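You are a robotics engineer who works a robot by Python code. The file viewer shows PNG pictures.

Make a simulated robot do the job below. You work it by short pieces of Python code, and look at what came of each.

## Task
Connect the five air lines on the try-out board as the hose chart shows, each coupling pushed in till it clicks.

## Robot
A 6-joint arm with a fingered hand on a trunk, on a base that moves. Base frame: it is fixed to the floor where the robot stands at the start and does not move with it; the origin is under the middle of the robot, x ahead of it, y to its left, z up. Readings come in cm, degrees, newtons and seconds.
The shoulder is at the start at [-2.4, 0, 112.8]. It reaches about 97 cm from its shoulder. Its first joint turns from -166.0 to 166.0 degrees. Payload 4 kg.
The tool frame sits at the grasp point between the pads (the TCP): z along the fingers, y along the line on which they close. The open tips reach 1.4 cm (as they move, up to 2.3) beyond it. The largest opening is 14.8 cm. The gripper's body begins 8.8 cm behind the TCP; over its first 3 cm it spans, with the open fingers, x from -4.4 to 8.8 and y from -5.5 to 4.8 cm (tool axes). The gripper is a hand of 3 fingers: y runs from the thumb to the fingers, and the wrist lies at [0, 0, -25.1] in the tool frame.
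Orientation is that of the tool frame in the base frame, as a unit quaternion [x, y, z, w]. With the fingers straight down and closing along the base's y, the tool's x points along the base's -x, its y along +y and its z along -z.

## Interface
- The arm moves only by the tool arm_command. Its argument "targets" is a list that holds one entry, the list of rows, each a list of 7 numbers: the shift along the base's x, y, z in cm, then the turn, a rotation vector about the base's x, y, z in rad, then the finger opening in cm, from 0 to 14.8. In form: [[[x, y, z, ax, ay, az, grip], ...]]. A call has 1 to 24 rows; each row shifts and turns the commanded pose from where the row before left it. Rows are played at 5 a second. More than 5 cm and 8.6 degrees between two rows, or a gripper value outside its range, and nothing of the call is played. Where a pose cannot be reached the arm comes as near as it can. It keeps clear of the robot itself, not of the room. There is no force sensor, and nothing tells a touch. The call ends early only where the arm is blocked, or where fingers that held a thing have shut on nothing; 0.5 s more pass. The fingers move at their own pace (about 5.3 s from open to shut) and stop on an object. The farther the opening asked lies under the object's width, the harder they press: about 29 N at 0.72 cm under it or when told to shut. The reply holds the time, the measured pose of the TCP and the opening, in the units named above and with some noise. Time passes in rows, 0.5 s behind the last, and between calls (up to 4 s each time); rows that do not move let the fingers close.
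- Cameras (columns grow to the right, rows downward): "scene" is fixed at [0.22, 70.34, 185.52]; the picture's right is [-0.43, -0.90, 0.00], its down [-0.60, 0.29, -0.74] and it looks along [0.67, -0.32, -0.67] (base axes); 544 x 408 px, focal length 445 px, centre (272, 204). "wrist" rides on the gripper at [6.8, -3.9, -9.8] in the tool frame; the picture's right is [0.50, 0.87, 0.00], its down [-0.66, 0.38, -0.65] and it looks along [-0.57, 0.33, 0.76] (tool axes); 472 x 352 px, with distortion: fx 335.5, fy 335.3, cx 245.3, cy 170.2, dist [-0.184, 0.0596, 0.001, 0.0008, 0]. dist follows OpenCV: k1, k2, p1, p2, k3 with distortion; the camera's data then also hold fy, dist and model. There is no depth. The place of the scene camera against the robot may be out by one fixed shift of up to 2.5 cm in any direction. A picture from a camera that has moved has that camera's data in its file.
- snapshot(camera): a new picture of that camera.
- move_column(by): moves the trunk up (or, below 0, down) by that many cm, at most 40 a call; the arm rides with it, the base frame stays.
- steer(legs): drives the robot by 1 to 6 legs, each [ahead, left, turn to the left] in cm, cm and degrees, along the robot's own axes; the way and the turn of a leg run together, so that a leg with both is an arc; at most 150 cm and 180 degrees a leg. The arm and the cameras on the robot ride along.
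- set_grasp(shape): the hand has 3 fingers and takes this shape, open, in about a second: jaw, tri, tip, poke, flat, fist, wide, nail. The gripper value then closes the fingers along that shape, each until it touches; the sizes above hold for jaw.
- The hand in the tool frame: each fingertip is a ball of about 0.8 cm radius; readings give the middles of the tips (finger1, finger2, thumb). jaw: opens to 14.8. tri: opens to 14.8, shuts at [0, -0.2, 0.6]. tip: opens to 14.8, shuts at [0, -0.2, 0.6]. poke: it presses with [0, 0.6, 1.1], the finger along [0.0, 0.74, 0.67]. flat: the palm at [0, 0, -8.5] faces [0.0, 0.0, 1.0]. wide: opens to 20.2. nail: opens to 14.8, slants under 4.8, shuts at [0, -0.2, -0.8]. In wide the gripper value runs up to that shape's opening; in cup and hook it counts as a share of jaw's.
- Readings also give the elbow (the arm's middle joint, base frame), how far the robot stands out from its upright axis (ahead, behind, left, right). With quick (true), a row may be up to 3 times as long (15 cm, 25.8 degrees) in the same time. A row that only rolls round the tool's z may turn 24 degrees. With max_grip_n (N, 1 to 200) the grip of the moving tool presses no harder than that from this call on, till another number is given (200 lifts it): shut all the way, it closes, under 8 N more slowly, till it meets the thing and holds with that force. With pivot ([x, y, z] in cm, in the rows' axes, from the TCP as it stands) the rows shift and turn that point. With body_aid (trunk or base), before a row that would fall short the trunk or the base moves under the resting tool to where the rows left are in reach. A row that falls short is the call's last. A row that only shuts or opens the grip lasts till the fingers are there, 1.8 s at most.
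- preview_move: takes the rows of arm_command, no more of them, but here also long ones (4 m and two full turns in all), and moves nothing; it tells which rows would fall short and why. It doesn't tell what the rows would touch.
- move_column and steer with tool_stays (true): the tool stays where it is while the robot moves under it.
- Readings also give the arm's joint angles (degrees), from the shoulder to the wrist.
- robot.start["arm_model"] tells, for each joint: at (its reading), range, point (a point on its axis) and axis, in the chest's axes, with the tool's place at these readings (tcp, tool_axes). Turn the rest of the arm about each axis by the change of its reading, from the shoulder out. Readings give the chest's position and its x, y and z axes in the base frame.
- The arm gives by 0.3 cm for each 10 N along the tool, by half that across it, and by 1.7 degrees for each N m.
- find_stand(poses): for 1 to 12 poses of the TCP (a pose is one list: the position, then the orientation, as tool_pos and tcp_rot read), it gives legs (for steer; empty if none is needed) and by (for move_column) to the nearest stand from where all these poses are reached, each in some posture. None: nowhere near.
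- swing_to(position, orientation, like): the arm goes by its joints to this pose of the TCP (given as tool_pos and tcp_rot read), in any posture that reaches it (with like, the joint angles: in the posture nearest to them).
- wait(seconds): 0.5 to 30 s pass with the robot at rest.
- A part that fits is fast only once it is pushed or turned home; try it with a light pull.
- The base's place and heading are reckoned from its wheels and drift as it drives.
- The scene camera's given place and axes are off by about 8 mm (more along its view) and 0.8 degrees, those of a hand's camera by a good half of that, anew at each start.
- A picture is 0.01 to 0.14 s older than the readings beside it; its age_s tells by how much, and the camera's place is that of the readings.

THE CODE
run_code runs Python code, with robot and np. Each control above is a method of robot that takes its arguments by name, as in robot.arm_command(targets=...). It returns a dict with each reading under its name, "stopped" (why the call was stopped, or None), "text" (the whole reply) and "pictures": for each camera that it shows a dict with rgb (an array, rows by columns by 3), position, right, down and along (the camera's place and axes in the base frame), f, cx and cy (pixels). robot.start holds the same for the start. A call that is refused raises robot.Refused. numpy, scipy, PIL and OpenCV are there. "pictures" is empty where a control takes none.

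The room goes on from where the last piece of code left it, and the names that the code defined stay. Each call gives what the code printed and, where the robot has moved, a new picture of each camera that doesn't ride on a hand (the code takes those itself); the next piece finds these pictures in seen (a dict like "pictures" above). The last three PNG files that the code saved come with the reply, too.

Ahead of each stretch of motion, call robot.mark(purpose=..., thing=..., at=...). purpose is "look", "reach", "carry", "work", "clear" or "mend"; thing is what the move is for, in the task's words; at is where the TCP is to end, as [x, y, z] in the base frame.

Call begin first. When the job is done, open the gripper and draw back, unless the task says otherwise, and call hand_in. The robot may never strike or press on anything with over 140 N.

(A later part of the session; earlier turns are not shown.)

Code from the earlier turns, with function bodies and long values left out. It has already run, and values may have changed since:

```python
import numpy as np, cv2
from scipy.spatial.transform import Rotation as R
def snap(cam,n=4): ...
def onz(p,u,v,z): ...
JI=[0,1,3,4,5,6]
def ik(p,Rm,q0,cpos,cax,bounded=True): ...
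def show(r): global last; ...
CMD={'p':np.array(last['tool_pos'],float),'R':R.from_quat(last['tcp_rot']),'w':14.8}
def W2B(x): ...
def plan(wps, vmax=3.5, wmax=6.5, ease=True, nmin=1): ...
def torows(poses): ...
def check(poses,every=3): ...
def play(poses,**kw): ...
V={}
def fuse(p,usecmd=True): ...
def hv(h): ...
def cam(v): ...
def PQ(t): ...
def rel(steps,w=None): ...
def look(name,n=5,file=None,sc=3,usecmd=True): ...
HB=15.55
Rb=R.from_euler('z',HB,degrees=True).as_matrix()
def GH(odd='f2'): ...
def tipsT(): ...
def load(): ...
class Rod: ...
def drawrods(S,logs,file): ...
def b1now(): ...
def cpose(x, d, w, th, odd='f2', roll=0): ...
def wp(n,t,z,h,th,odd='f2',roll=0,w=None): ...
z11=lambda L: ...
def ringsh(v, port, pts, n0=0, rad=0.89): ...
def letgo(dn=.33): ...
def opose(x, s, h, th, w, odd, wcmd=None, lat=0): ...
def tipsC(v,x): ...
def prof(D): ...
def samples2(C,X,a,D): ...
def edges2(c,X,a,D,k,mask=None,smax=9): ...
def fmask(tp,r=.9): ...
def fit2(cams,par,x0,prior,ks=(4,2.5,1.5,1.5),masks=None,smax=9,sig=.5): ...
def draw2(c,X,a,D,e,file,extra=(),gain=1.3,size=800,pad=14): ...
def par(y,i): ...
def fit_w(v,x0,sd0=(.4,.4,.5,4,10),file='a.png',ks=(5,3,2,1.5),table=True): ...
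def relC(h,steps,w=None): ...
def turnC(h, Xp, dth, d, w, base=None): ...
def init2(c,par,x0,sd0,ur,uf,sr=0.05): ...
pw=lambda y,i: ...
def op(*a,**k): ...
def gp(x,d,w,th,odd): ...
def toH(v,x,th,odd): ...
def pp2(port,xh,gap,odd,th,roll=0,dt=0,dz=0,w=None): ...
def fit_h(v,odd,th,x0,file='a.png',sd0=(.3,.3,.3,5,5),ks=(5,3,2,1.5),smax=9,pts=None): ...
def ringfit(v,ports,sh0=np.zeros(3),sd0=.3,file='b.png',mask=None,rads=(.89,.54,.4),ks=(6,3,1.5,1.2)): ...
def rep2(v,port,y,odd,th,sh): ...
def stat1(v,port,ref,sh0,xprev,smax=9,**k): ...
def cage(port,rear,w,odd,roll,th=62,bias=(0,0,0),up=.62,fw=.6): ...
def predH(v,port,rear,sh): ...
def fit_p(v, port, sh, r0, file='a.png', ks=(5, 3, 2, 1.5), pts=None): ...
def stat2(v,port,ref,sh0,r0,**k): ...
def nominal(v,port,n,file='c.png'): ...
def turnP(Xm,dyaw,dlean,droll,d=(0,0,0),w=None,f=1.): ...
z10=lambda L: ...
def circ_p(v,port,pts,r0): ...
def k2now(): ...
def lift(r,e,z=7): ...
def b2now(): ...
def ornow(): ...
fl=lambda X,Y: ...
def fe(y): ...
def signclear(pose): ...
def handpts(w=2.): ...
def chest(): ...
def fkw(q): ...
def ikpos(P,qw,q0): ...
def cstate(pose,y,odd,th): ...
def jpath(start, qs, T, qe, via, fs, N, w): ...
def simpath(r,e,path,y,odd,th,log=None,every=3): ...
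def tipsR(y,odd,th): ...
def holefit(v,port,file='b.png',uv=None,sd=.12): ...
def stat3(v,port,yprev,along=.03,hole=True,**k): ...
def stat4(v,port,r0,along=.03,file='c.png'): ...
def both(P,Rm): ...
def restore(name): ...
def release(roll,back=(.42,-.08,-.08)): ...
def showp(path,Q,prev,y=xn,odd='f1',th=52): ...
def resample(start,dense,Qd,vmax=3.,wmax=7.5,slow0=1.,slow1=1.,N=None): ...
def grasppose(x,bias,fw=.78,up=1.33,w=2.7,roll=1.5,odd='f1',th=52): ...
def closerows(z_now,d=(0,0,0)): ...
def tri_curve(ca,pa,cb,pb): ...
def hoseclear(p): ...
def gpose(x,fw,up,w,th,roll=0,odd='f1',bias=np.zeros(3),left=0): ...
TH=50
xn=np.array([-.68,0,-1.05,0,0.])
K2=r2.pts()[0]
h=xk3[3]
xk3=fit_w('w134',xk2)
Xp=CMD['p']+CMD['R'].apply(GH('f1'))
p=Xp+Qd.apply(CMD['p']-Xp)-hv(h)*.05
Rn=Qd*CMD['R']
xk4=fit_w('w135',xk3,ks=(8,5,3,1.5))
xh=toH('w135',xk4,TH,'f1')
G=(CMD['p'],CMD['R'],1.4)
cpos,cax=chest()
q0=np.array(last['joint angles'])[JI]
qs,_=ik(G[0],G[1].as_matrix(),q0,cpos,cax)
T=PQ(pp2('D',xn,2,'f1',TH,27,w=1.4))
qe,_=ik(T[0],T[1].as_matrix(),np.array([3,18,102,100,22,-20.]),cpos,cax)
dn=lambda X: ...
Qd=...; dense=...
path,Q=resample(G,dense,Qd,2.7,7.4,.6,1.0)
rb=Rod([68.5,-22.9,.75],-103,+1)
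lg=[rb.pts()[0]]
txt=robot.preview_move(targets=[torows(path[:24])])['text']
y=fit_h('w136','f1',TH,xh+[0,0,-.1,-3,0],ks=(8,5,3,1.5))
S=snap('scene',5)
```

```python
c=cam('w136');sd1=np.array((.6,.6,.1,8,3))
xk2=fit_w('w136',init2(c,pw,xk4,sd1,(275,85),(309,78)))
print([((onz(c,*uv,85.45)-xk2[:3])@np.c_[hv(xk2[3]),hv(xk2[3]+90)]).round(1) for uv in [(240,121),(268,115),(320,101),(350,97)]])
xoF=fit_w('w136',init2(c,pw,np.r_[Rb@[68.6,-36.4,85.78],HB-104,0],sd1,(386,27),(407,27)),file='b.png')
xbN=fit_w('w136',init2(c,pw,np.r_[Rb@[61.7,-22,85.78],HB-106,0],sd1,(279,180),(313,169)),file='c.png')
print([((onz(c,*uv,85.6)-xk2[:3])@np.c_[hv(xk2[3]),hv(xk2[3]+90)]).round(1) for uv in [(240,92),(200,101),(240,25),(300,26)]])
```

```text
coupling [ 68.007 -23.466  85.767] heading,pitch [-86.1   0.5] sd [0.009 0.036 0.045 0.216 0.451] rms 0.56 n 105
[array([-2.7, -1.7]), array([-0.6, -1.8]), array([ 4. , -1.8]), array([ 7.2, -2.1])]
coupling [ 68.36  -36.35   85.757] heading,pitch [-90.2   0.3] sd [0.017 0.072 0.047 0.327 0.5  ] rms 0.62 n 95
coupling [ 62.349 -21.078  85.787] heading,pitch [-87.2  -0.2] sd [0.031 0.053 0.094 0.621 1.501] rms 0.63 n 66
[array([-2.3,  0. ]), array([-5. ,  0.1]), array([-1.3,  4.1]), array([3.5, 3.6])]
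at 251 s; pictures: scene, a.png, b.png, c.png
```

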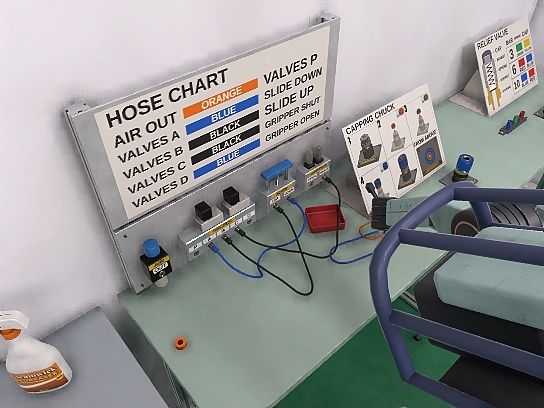

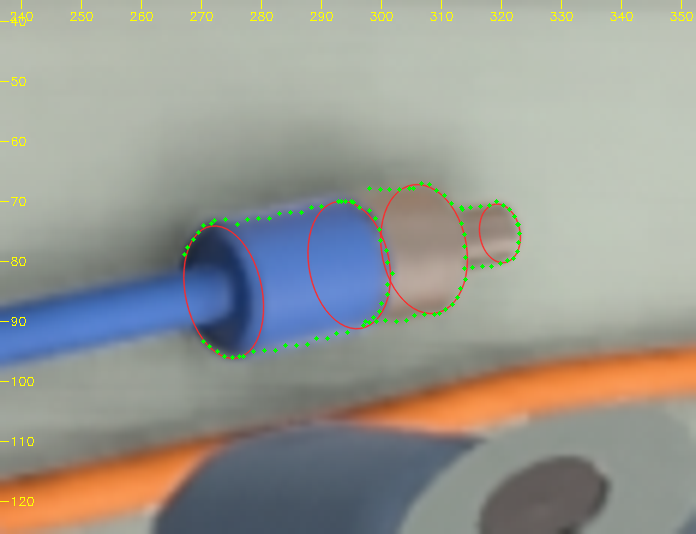

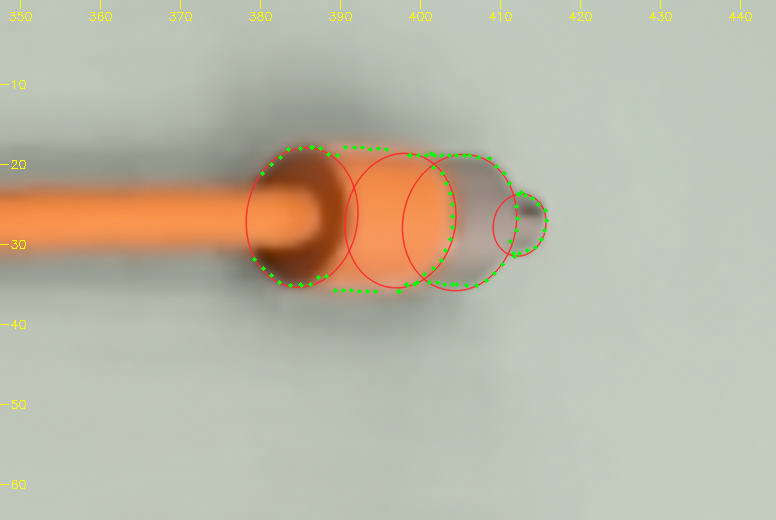

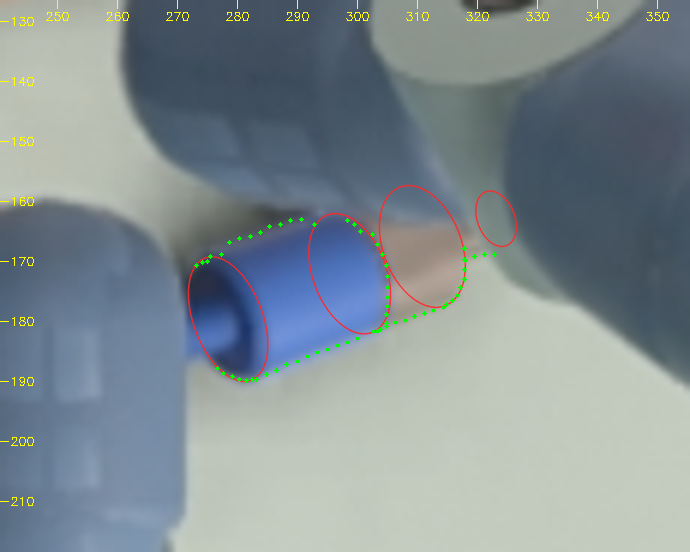

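```python
bias=Rb@[.08,-.03,-.06];h=xk2[3]
t=grasppose(xk2,bias,fw=.85,up=1.35,th=TH)
def sh_(t,f,l,z,w=2.7): return (t[0]+hv(h)*f+hv(h+90)*l+[0,0,z],t[1],w)
path=plan([sh_(t,-2.9,.9,2.2),sh_(t,-2.7,.97,.0)],vmax=1.8,wmax=6.5)
path+=[PQ(sh_(t,*a)) for a in [(-2.7,.5,0),(-2.6,-.1,0),(-2.3,-.5,0),(-1.6,-.35,0),(-.8,-.15,0),(0,-.08,0)]]
print([round(signclear(p),1) for p in path]);check(path,4);assert min(signclear(p) for p in path)>.5
robot.mark(purpose='mend',thing='blue hose coupling that slid out',at=t[0].round(1).tolist())
play(path)
look('w137',usecmd=False,file='b.png');xk3=fit_w('w137',xk2,ks=(10,6,3,1.5));tipsC('w137',xk3);y=toH('w137',xk3,TH,'f1');print(load(),y,V['w137']['P']);tipsR(y,'f1',TH)
```

```text
[np.float64(8.4), np.float64(7.2), np.float64(6.2), np.float64(4.7), np.float64(3.0), np.float64(1.5), np.float64(0.7), np.float64(0.3), np.float64(0.7), np.float64(1.2), np.float64(1.5), np.float64(1.4), np.float64(1.4), np.float64(1.5)]
3 tcp [ 69.  -20.5  91.5] cam [ 75.1 -16.1 101.6] wr [ 67.9  -2.1 108.5] q [ 18.  19. 100. 120. -48.  -2.] e 0.0 dq 6
7 tcp [ 69.4 -21.9  87.1] cam [ 76.8 -18.3  96.6] wr [ 72.9  -3.  103.2] q [ 17.  30.  90. 122. -59.   2.] e 0.0 dq 1
11 tcp [ 67.9 -22.7  87.1] cam [ 75.3 -19.1  96.6] wr [ 71.4  -3.8 103.2] q [ 18.  29.  93. 121. -57.   3.] e 0.0 dq 1
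13 tcp [ 67.8 -24.3  87.1] cam [ 75.2 -20.8  96.6] wr [ 71.3  -5.4 103.2] q [ 20.  29.  92. 121. -56.   2.] e 0.0 dq 1
Traceback (most recent call last):
  File "code236", line 6, in <module>
    print([round(signclear(p),1) for p in path]);check(path,4);assert min(signclear(p) for p in path)>.5
                                                                      ^^^^^^^^^^^^^^^^^^^^^^^^^^^^^^^^^^
AssertionError
at 251 s; pictures: none, as the robot has not moved
```

```python
def sh_(t,f,l,z,yaw=0,w=2.7): return (t[0]+hv(h)*f+hv(h+90)*l+[0,0,z],R.from_euler('z',yaw,degrees=True).as_matrix()@t[1],w)
path=plan([sh_(t,-3.1,.9,2.2,12),sh_(t,-2.9,.97,.0,10)],vmax=1.8,wmax=6.5)
path+=[PQ(sh_(t,*a)) for a in [(-2.9,.5,0,8),(-2.7,-.1,0,5),(-2.3,-.5,0,2),(-1.6,-.35,0,0),(-.8,-.15,0),(0,-.08,0)]]
print([round(signclear(p),1) for p in path]);check(path,4);assert min(signclear(p) for p in path)>.8
robot.mark(purpose='mend',thing='blue hose coupling that slid out',at=t[0].round(1).tolist())
play(path)
look('w137',usecmd=False,file='b.png');xk3=fit_w('w137',xk2,ks=(10,6,3,1.5));tipsC('w137',xk3);y=toH('w137',xk3,TH,'f1');print(load(),y,V['w137']['P']);tipsR(y,'f1',TH)
```

```text
[np.float64(8.2), np.float64(6.9), np.float64(5.7), np.float64(4.2), np.float64(2.8), np.float64(1.8), np.float64(1.3), np.float64(1.5), np.float64(1.7), np.float64(1.7), np.float64(1.4), np.float64(1.4), np.float64(1.5)]
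3 tcp [ 69.2 -20.9  90.6] cam [ 75.  -15.8 100.5] wr [ 66.7  -2.3 107.3] q [ 18.  19. 103. 115. -44.  -2.] e 0.0 dq 5
7 tcp [ 69.  -21.6  87.1] cam [ 75.8 -17.   96.6] wr [ 69.8  -2.4 103.2] q [ 17.  26.  98. 116. -51.   3.] e 0.0 dq 2
11 tcp [ 67.9 -23.5  87.1] cam [ 75.3 -20.   96.6] wr [ 71.4  -4.6 103.2] q [ 19.  29.  93. 121. -57.   3.] e 0.0 dq 1
12 tcp [ 67.8 -24.3  87.1] cam [ 75.2 -20.8  96.6] wr [ 71.3  -5.4 103.2] q [ 20.  29.  92. 121. -56.   2.] e 0.0 dq 1
stopped None | t 254.2 pos [71.74, -4.89, 87.31] rot [0.798, -0.432, 0.231, 0.352] w 2.79 
 tips [[1.83, 1.13, 0.53], [-1.92, 1.26, 0.61], [0.01, -2.18, 0.56]] q [19.7, 29.1, 0.0, 92.2, 121.6, -56.3, 1.4]
 err(board) [-0.03  0.37  0.25] [ 0.27  0.15 -0.17]
coupling [ 68.115 -23.341  85.856] heading,pitch [-84.7  -0.8] sd [0.024 0.02  0.036 0.285 0.367] rms 0.57 n 80
tips in coupling [[2.43, -0.31, 2.69], [0.46, -2.23, 0.18], [0.52, 1.58, 0.27]] z [3.48 1.   1.09]
2 [-0.697  0.115 -1.433  1.562 -0.57 ] [71.776 -4.939 87.283]
read tips in coupling [[2.45, -0.25, 2.76], [0.44, -2.18, 0.25], [0.48, 1.77, 0.25]] D [2.77 2.19 1.78]
at 254 s; pictures: scene, b.png, a.png
```

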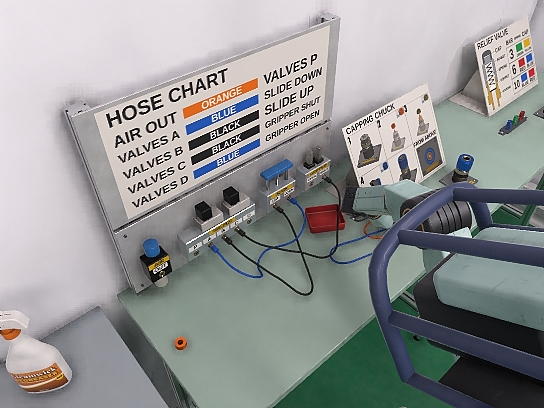

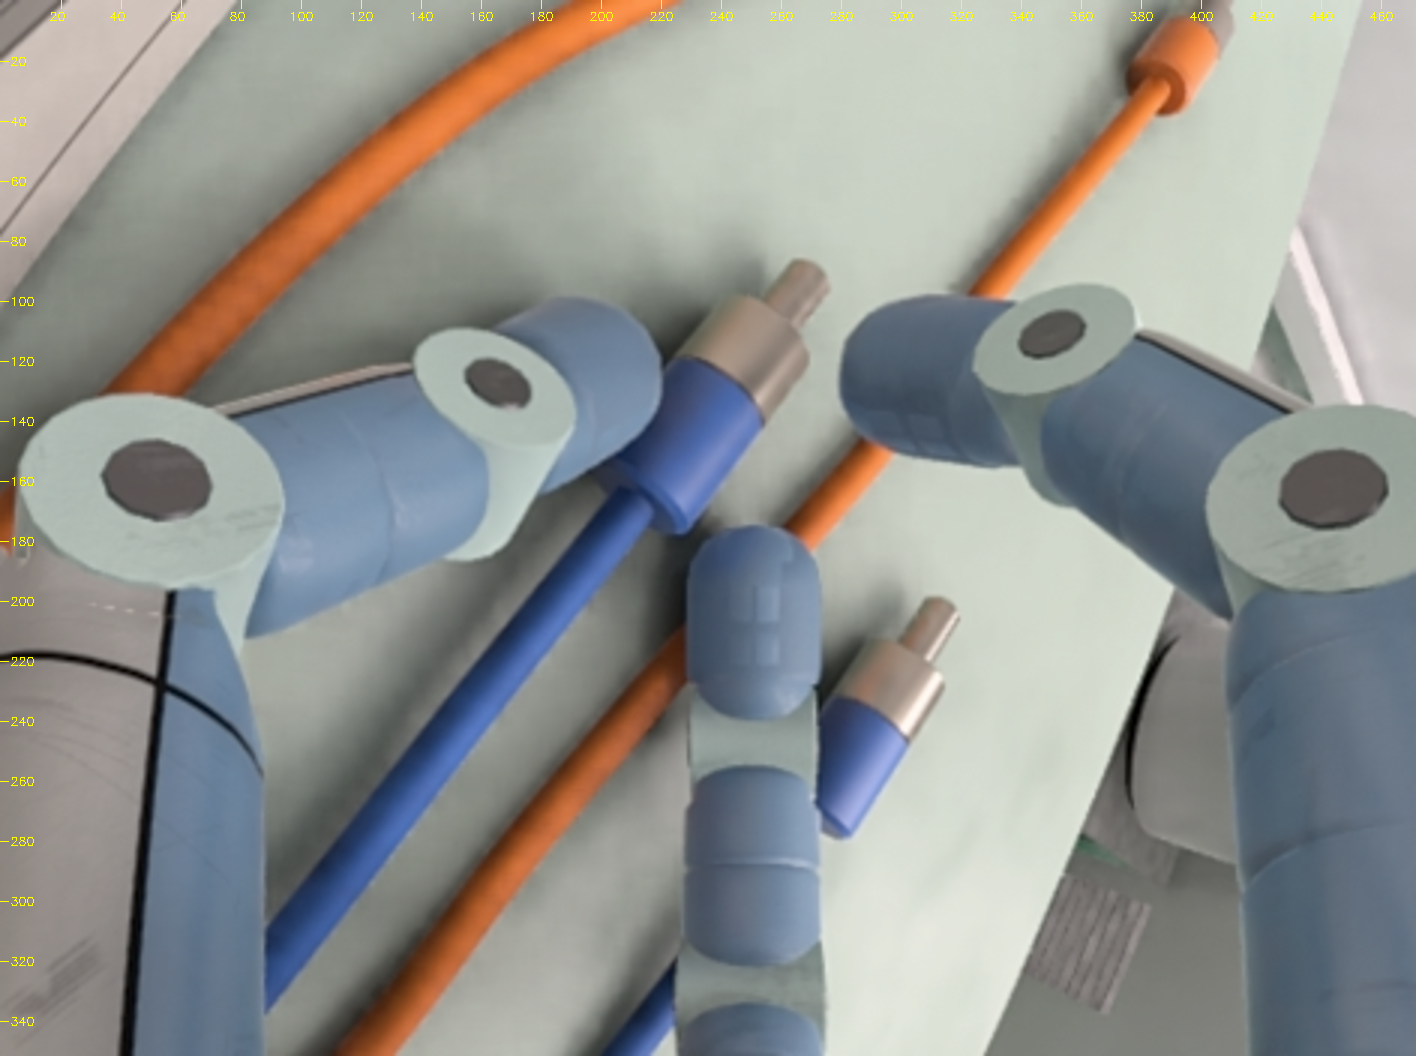

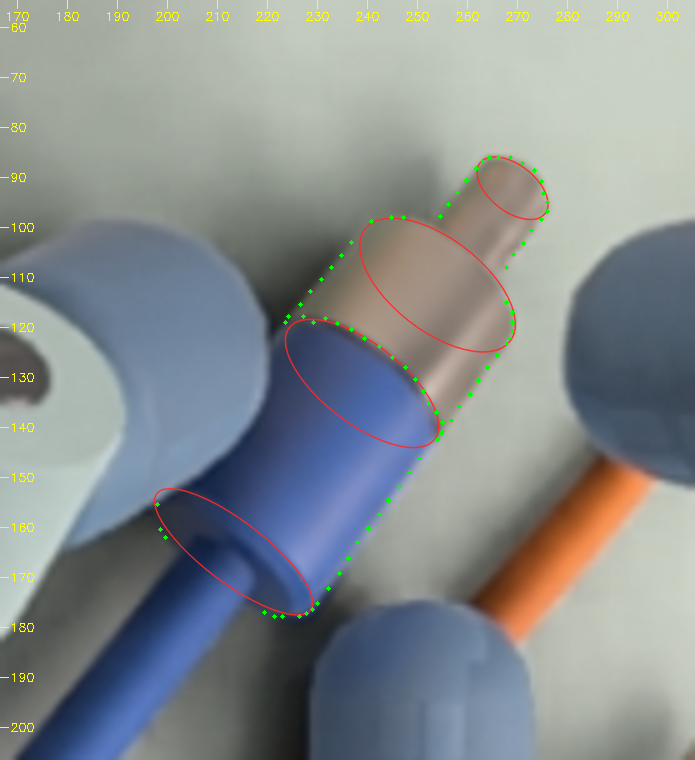

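```python
c=cam('w137');print([((onz(c,*uv,85.4)-xk3[:3])@np.c_[hv(xk3[3]),hv(xk3[3]+90)]).round(1) for uv in [(170,285),(222,222),(270,173),(290,150)]])
h=xk3[3]
play(relC(h,[[-.15,.17,0],[-.05,.03,-.08]],2.36))
look('w138',usecmd=False,file='b.png');xk3=fit_w('w138',xk3,ks=(10,6,3,1.5));tipsC('w138',xk3);y=toH('w138',xk3,TH,'f1');print(load(),y,V['w138']['P']);tipsR(y,'f1',TH)
```

```text
[array([-4.3, -2. ]), array([-1.1, -2.3]), array([ 2.1, -2.9]), array([ 3.7, -3.1])]
stopped None | t 255.2 pos [72.01, -5.11, 87.09] rot [0.798, -0.43, 0.234, 0.352] w 2.34 
 tips [[1.51, 0.89, 0.46], [-1.28, 0.9, 0.46], [0.05, -1.83, 0.6]] q [19.7, 29.4, 0.0, 92.1, 121.0, -56.0, 2.0]
 err(board) [-0.07 -0.08  0.11] [0.02 0.02 0.13]
coupling [ 68.227 -23.413  85.89 ] heading,pitch [-85.2  -1.3] sd [0.021 0.019 0.035 0.259 0.373] rms 0.55 n 73
tips in coupling [[2.53, -0.18, 2.33], [0.75, -1.63, 0.19], [0.71, 1.58, 0.09]] z [3.14 1.04 0.94]
0 [-0.801  0.04  -1.157  0.712 -1.327] [71.992 -5.07  87.046]
read tips in coupling [[2.23, -0.08, 2.26], [0.7, -1.47, 0.37], [0.72, 1.56, 0.12]] D [2.26 1.52 1.57]
at 255 s; pictures: scene, b.png, a.png
```

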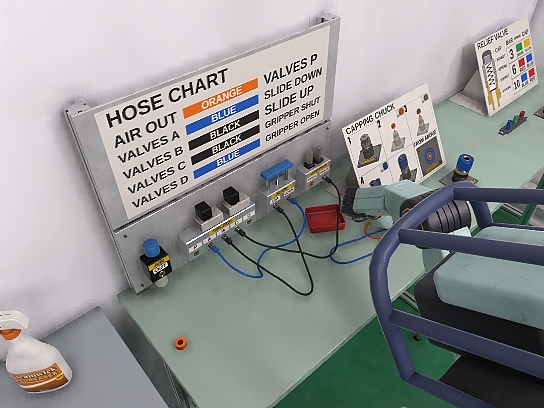

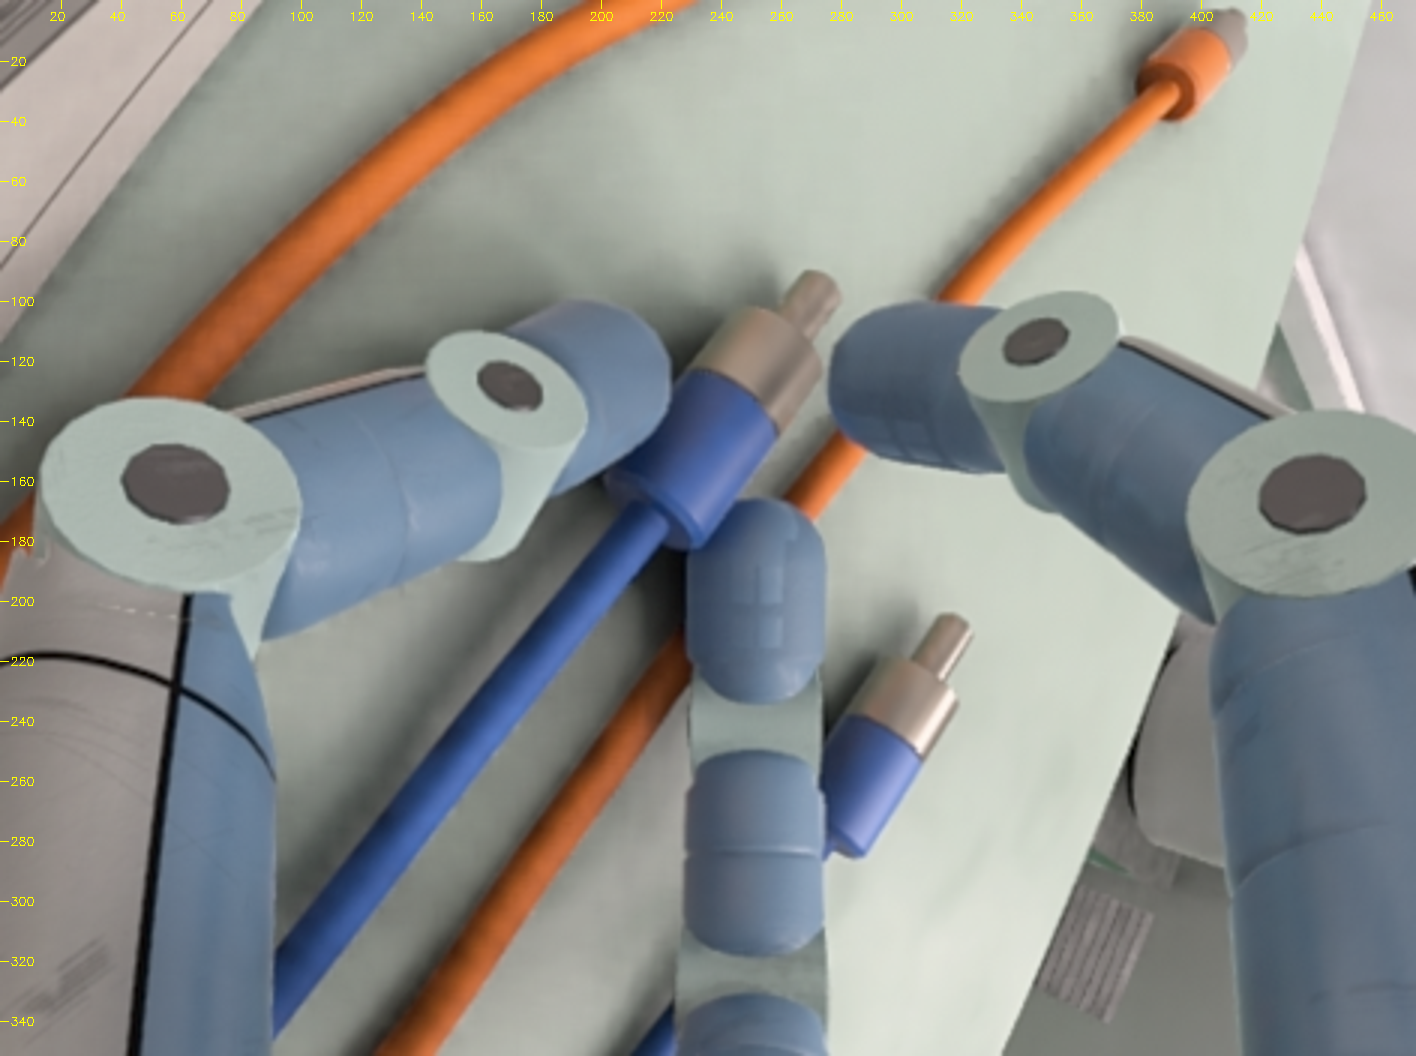

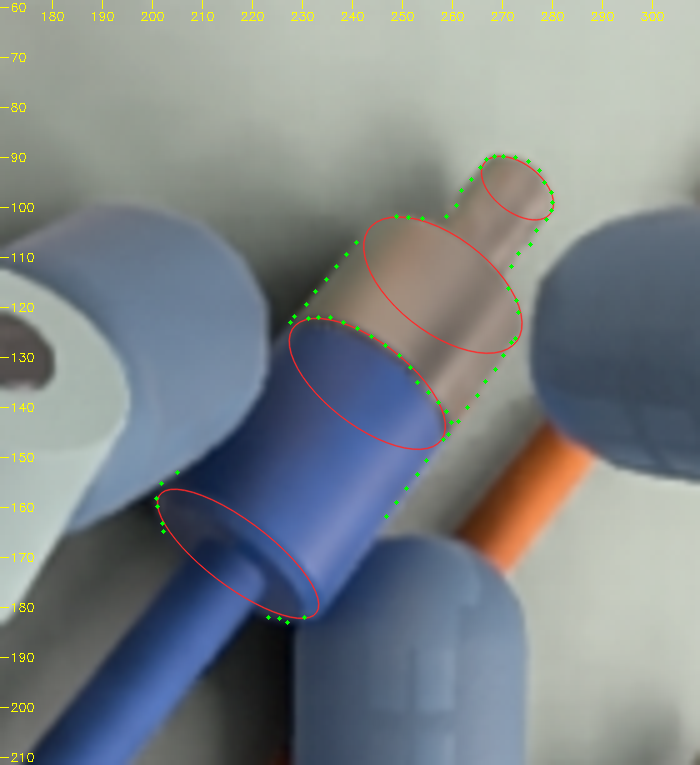

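```python
c=cam('w138');print([((onz(c,*uv,85.4)-xk3[:3])@np.c_[hv(xk3[3]),hv(xk3[3]+90)]).round(1) for uv in [(170,295),(222,228),(270,163),(60,120),(100,70)]])
t=(CMD['p'],CMD['R'].as_matrix(),2.36)
path=[PQ(sh_(t,*a,2.36)) for a in [(0,.05,.3,0),(0,.6,.3,2),(.03,1.15,.15,4),(.05,1.05,-.08,4)]]
print([round(signclear(p),1) for p in path]);assert min(signclear(p) for p in path)>.6
play(path)
look('w139',usecmd=False,file='b.png');x1=xk3.copy();x1[:3]+=.9*hv(h+90);x1[3]+=3;xk3=fit_w('w139',x1,ks=(10,6,3,1.5));tipsC('w139',xk3);y=toH('w139',xk3,TH,'f1');print(load(),y,V['w139']['P']);tipsR(y,'f1',TH)
```

```text
[array([-4.4, -2. ]), array([-1.2, -2.2]), array([ 2.4, -2.3]), array([-2.4,  4.9]), array([-0.5,  5.2])]
[np.float64(1.4), np.float64(1.1), np.float64(0.7), np.float64(0.7)]
stopped None | t 256.7 pos [72.98, -4.81, 87.19] rot [0.814, -0.4, 0.241, 0.345] w 2.44 
 tips [[1.75, 1.03, 0.58], [-1.95, 1.49, 0.69], [0.05, -1.95, 0.56]] q [19.7, 29.1, 0.0, 92.5, 119.6, -53.6, -0.2]
 err(board) [-0.07  0.19  0.29] [0.31 0.62 0.14]
coupling [ 68.866 -23.426  85.94 ] heading,pitch [-84.   -1.4] sd [0.022 0.024 0.042 0.265 0.429] rms 0.67 n 69
tips in coupling [[2.57, 0.1, 2.37], [0.76, -1.44, 0.15], [0.59, 1.8, 0.11]] z [3.22 1.04 1.01]
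7 [-0.8   -0.171 -1.214 -2.086 -1.159] [72.889 -4.881 87.154]
read tips in coupling [[2.49, 0.25, 2.45], [0.8, -2.07, 0.06], [0.56, 1.91, 0.15]] D [2.46 2.07 1.91]
at 258 s; pictures: scene, b.png, a.png
```

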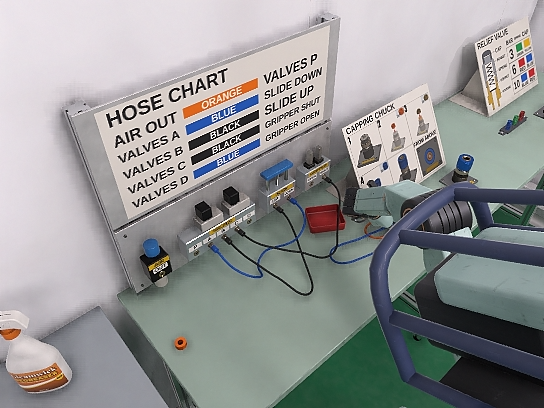

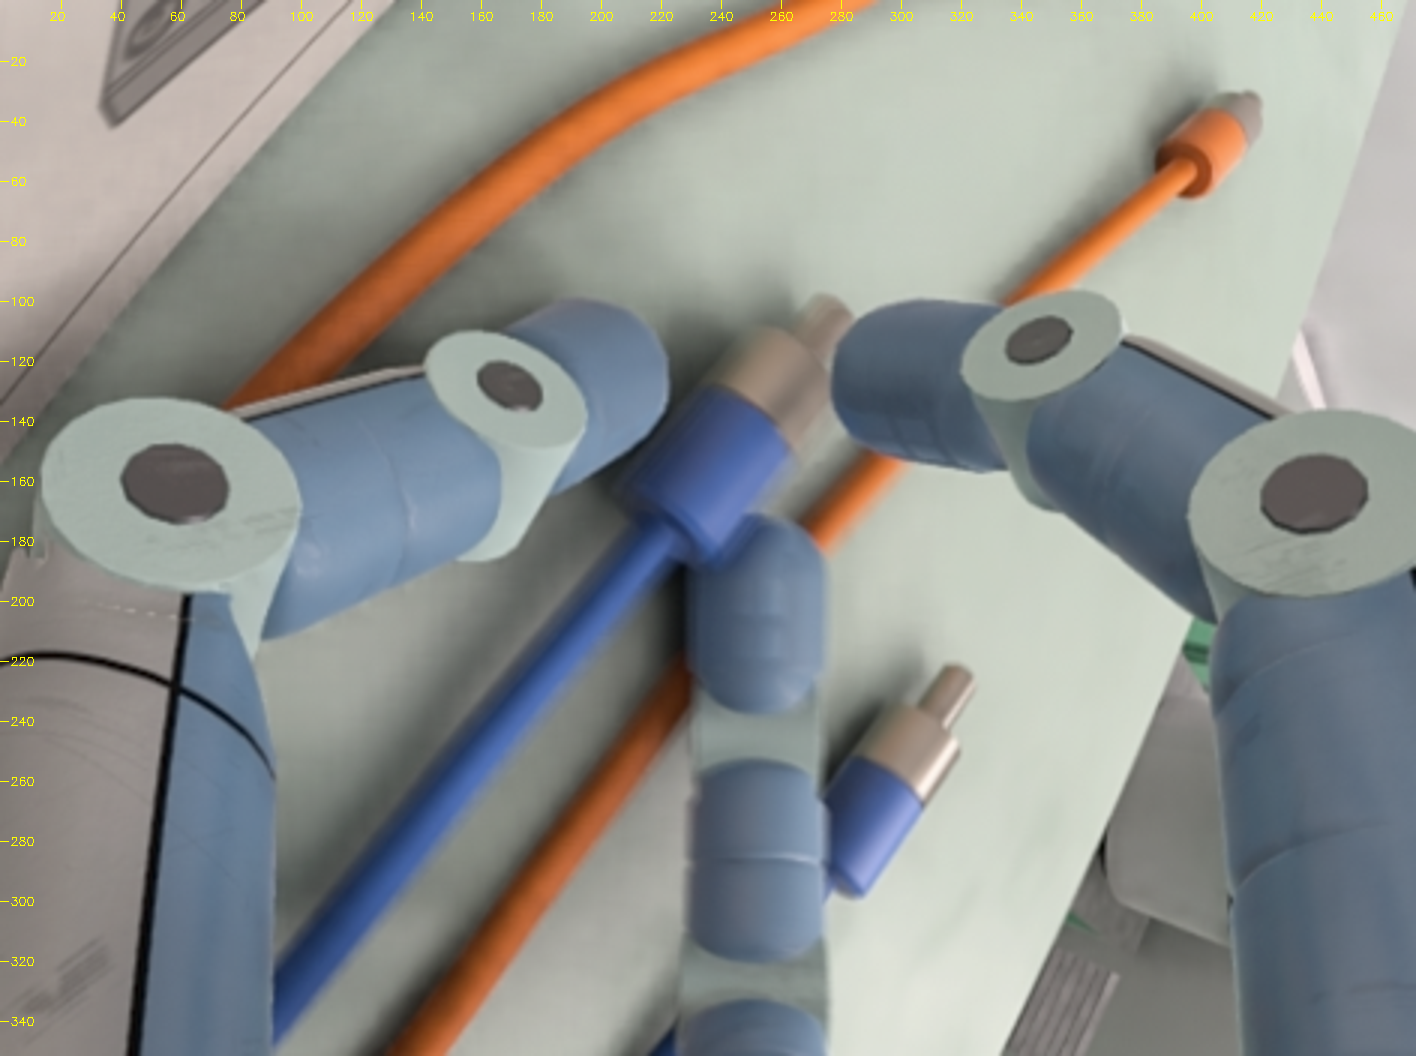

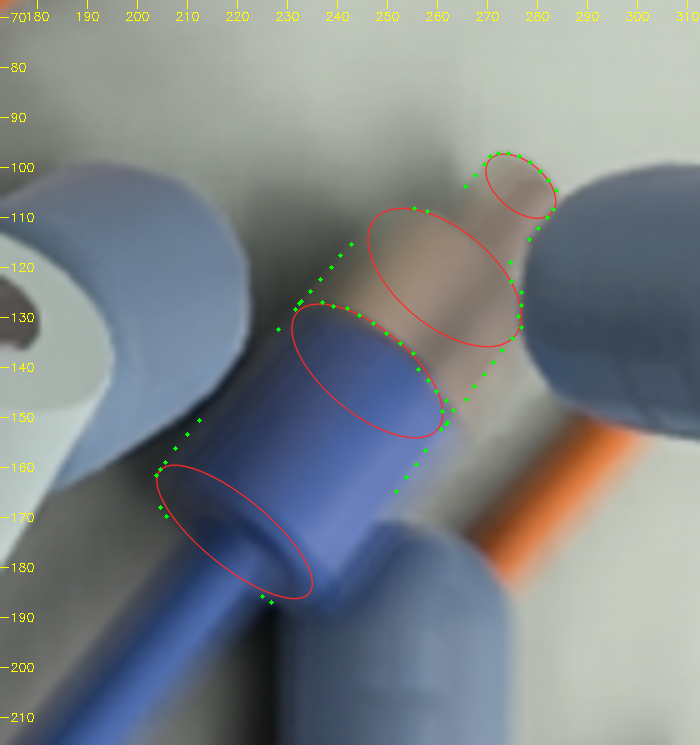

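```python
look('w140',usecmd=False,file='b.png');V['w140']['P'],V['w140']['Q']=V['w140']['raw'];p_=V['w140'];p_['read']=dict(p_['read'],tool_pos=p_['raw'][0],tcp_rot=p_['raw'][1].as_quat());fuse(p_,False)
xk3=fit_w('w140',x1,ks=(10,6,3,1.5));tipsC('w140',xk3);y=toH('w140',xk3,TH,'f1');print(y,V['w140']['P'],W2B(V['w140']['P']-CMD['p']),tipsT())
c=cam('w140');print([((onz(c,*uv,85.4)-xk3[:3])@np.c_[hv(xk3[3]),hv(xk3[3]+90)]).round(1) for uv in [(170,298),(222,232),(280,170)]])
```

```text
coupling [ 68.952 -23.45   85.941] heading,pitch [-83.1  -2.1] sd [0.021 0.02  0.036 0.264 0.376] rms 0.56 n 74
tips in coupling [[2.59, -0.13, 2.34], [0.78, -1.64, 0.08], [0.67, 1.6, 0.05]] z [3.15 0.97 0.93]
[-0.847  0.017 -1.14  -1.199 -2.026] [72.798 -4.951 87.08 ] [-0.288  0.101  0.18 ] [[ 1.685  1.119  0.688]
 [-1.57   0.979  0.608]
 [-0.038 -1.874  0.621]]
[array([-4.4, -2.3]), array([-1.2, -2.4]), array([ 2.8, -2.9])]
at 258 s; pictures: scene, b.png, a.png
```

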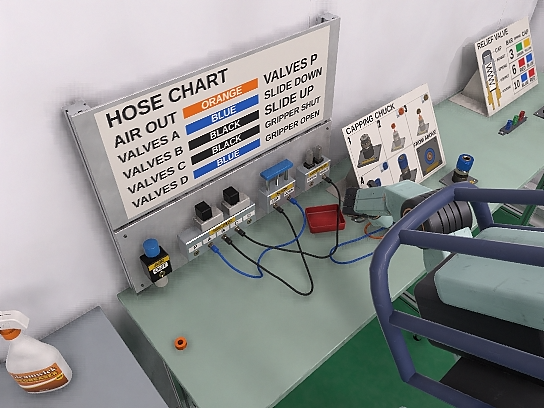

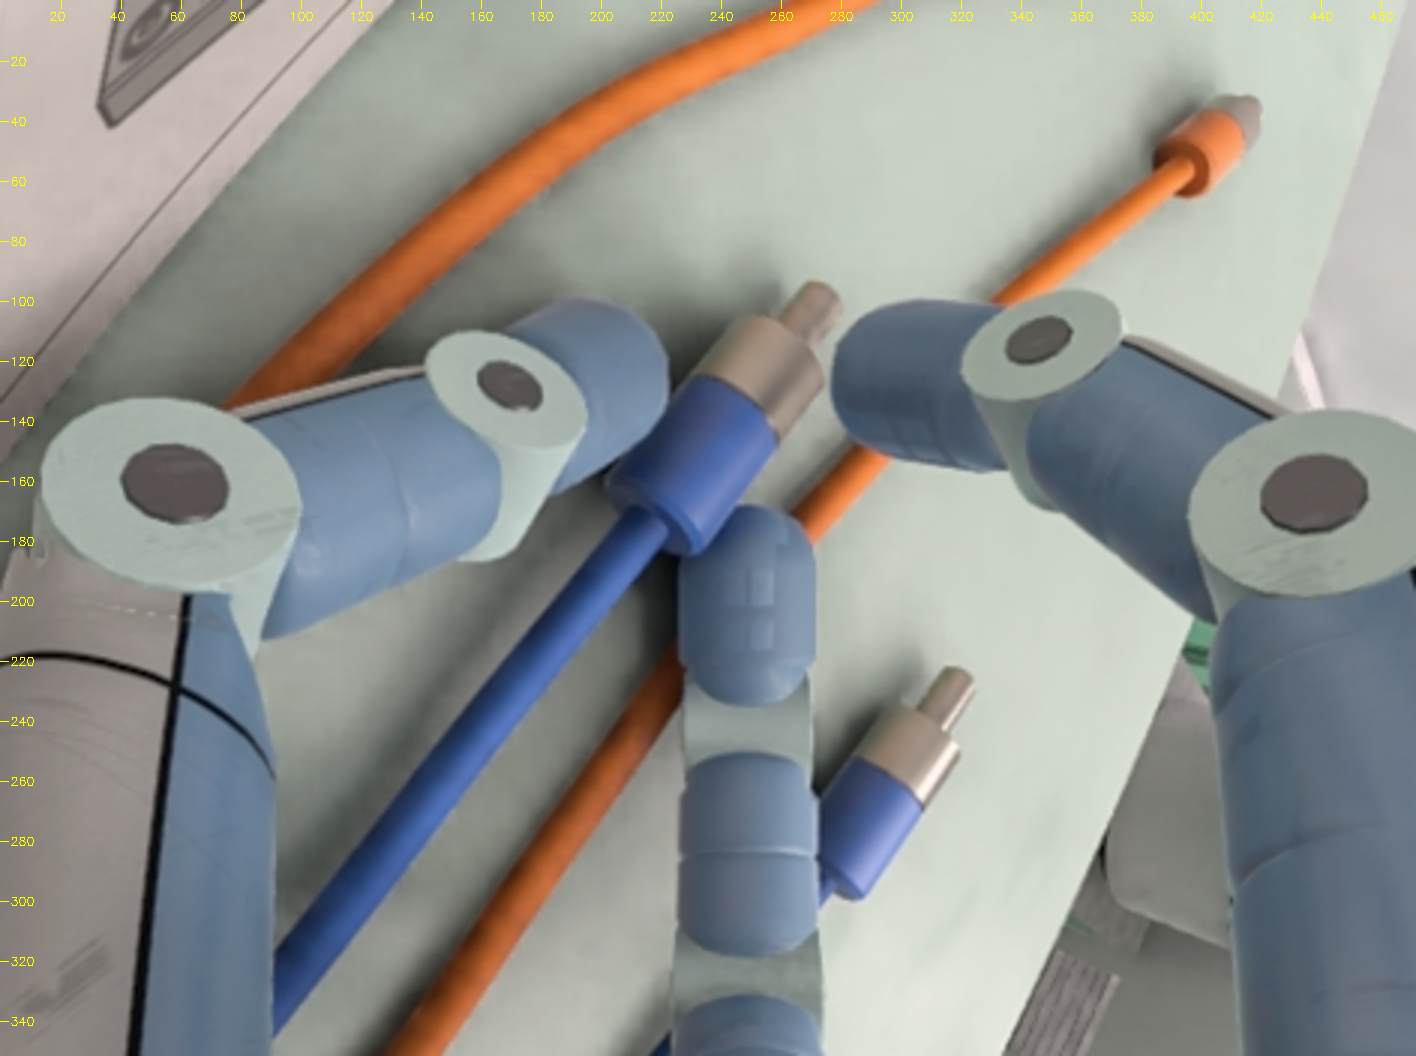

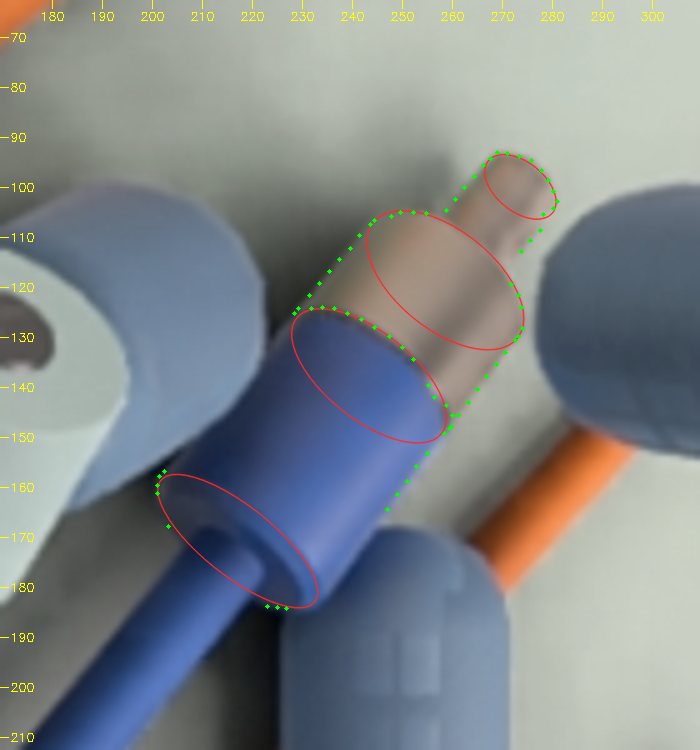

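```python
p=CMD['p']+Rb@[-.13,.08,0]
play([(p+[0,0,dz],CMD['R'],w) for w,dz in ((2.36,.11),(1.25,.07),(1.25,.01),(1.25,-.03),(1.25,-.06))],max_grip_n=10)
look('w141',usecmd=False,file='b.png');xk4=fit_w('w141',xk3,ks=(8,5,3,1.5));xh=toH('w141',xk4,TH,'f1');print(load(),xh,V['w141']['P']);tipsR(xh,'f1',TH)
```

```text
stopped None | t 259.6 pos [72.91, -4.96, 86.86] rot [0.812, -0.401, 0.246, 0.344] w 1.43 
 tips [[0.9, 0.53, 0.44], [-0.9, 0.84, 0.58], [-0.04, -1.46, 0.63]] q [19.7, 29.0, 0.0, 93.2, 118.7, -53.0, 1.1]
 err(board) [-0.05 -0.02  0.02] [-0.04  0.09  0.18]
coupling [ 68.94  -23.617  85.827] heading,pitch [-78.4   0.1] sd [0.025 0.024 0.036 0.333 0.395] rms 0.62 n 47
0 [-0.669 -0.045 -1.095  3.566 -0.045] [72.861 -4.931 86.923]
read tips in coupling [[1.68, -0.07, 1.61], [0.81, -1.18, 0.45], [0.74, 1.25, 0.1]] D [1.61 1.27 1.25]
at 260 s; pictures: scene, b.png, a.png
```

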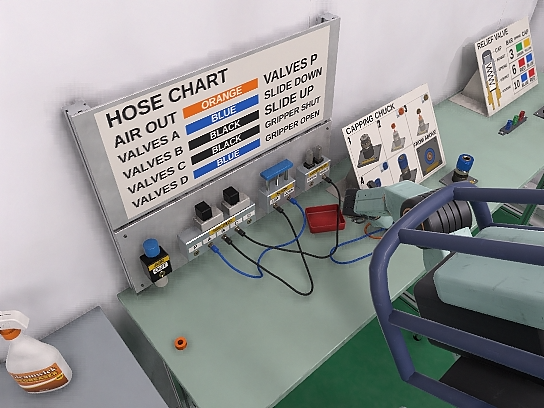

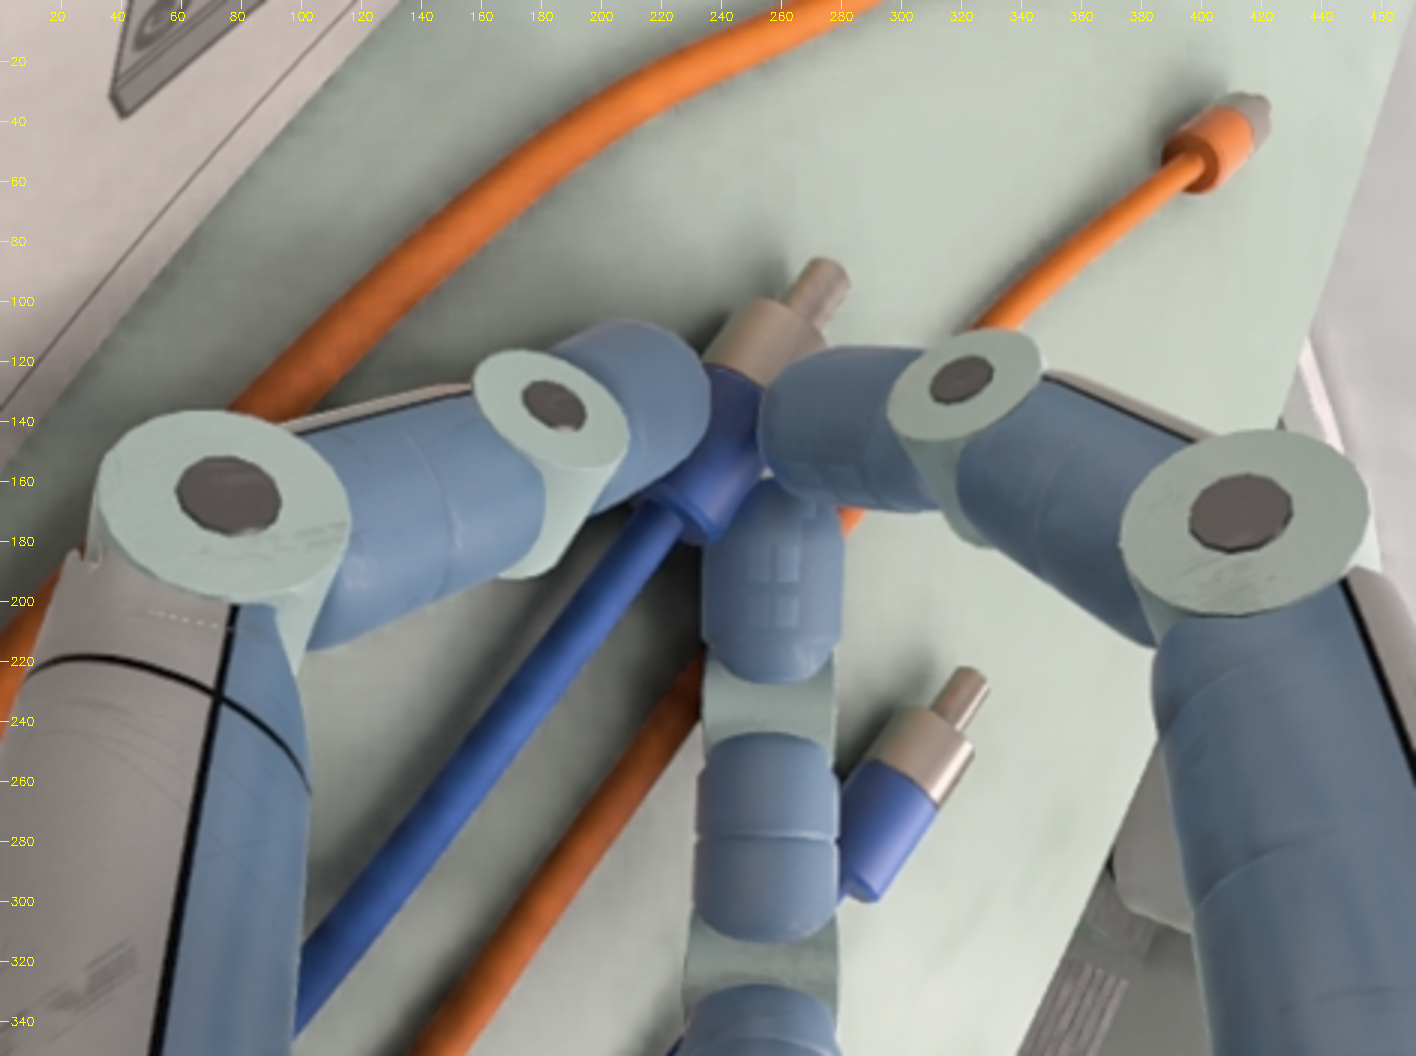

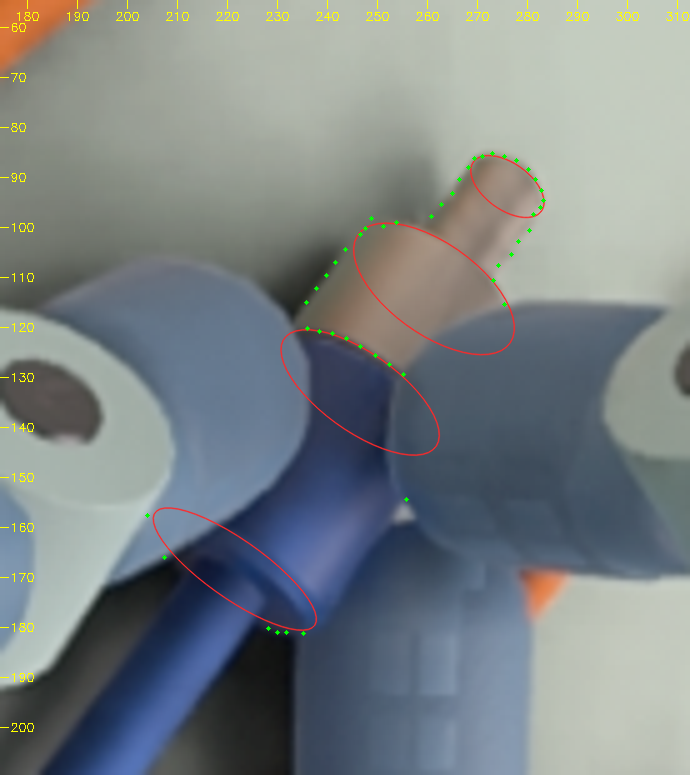

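```python
play(rel([[0,0,-.06],[0,0,-.05],[0,0,-.02]],.8),max_grip_n=9)
look('w142',usecmd=False,file='b.png');xk4=fit_w('w142',xk4,ks=(8,5,3,1.5));xh=toH('w142',xk4,TH,'f1');print(load(),xh,V['w142']['P']);tipsR(xh,'f1',TH)
```

```text
stopped None | t 260.7 pos [72.91, -4.91, 86.84] rot [0.812, -0.401, 0.247, 0.344] w 1.1 
 tips [[0.62, 0.3, 0.2], [-0.82, 0.91, 0.49], [0.11, -1.35, 0.57]] q [19.6, 29.0, 0.0, 93.3, 118.5, -53.0, 1.3]
 err(board) [-0.04  0.03  0.13] [-0.11  0.01  0.22]
coupling [ 68.882 -23.638  85.8  ] heading,pitch [-77.2   0.3] sd [0.028 0.028 0.039 0.372 0.424] rms 0.46 n 42
1 [-0.598 -0.109 -1.096  4.706  0.04 ] [72.861 -4.886 86.899]
read tips in coupling [[1.2, 0.06, 1.49], [0.72, -1.15, 0.59], [0.77, 1.27, 0.29]] D [1.49 1.29 1.31]
at 261 s; pictures: scene, b.png, a.png
```

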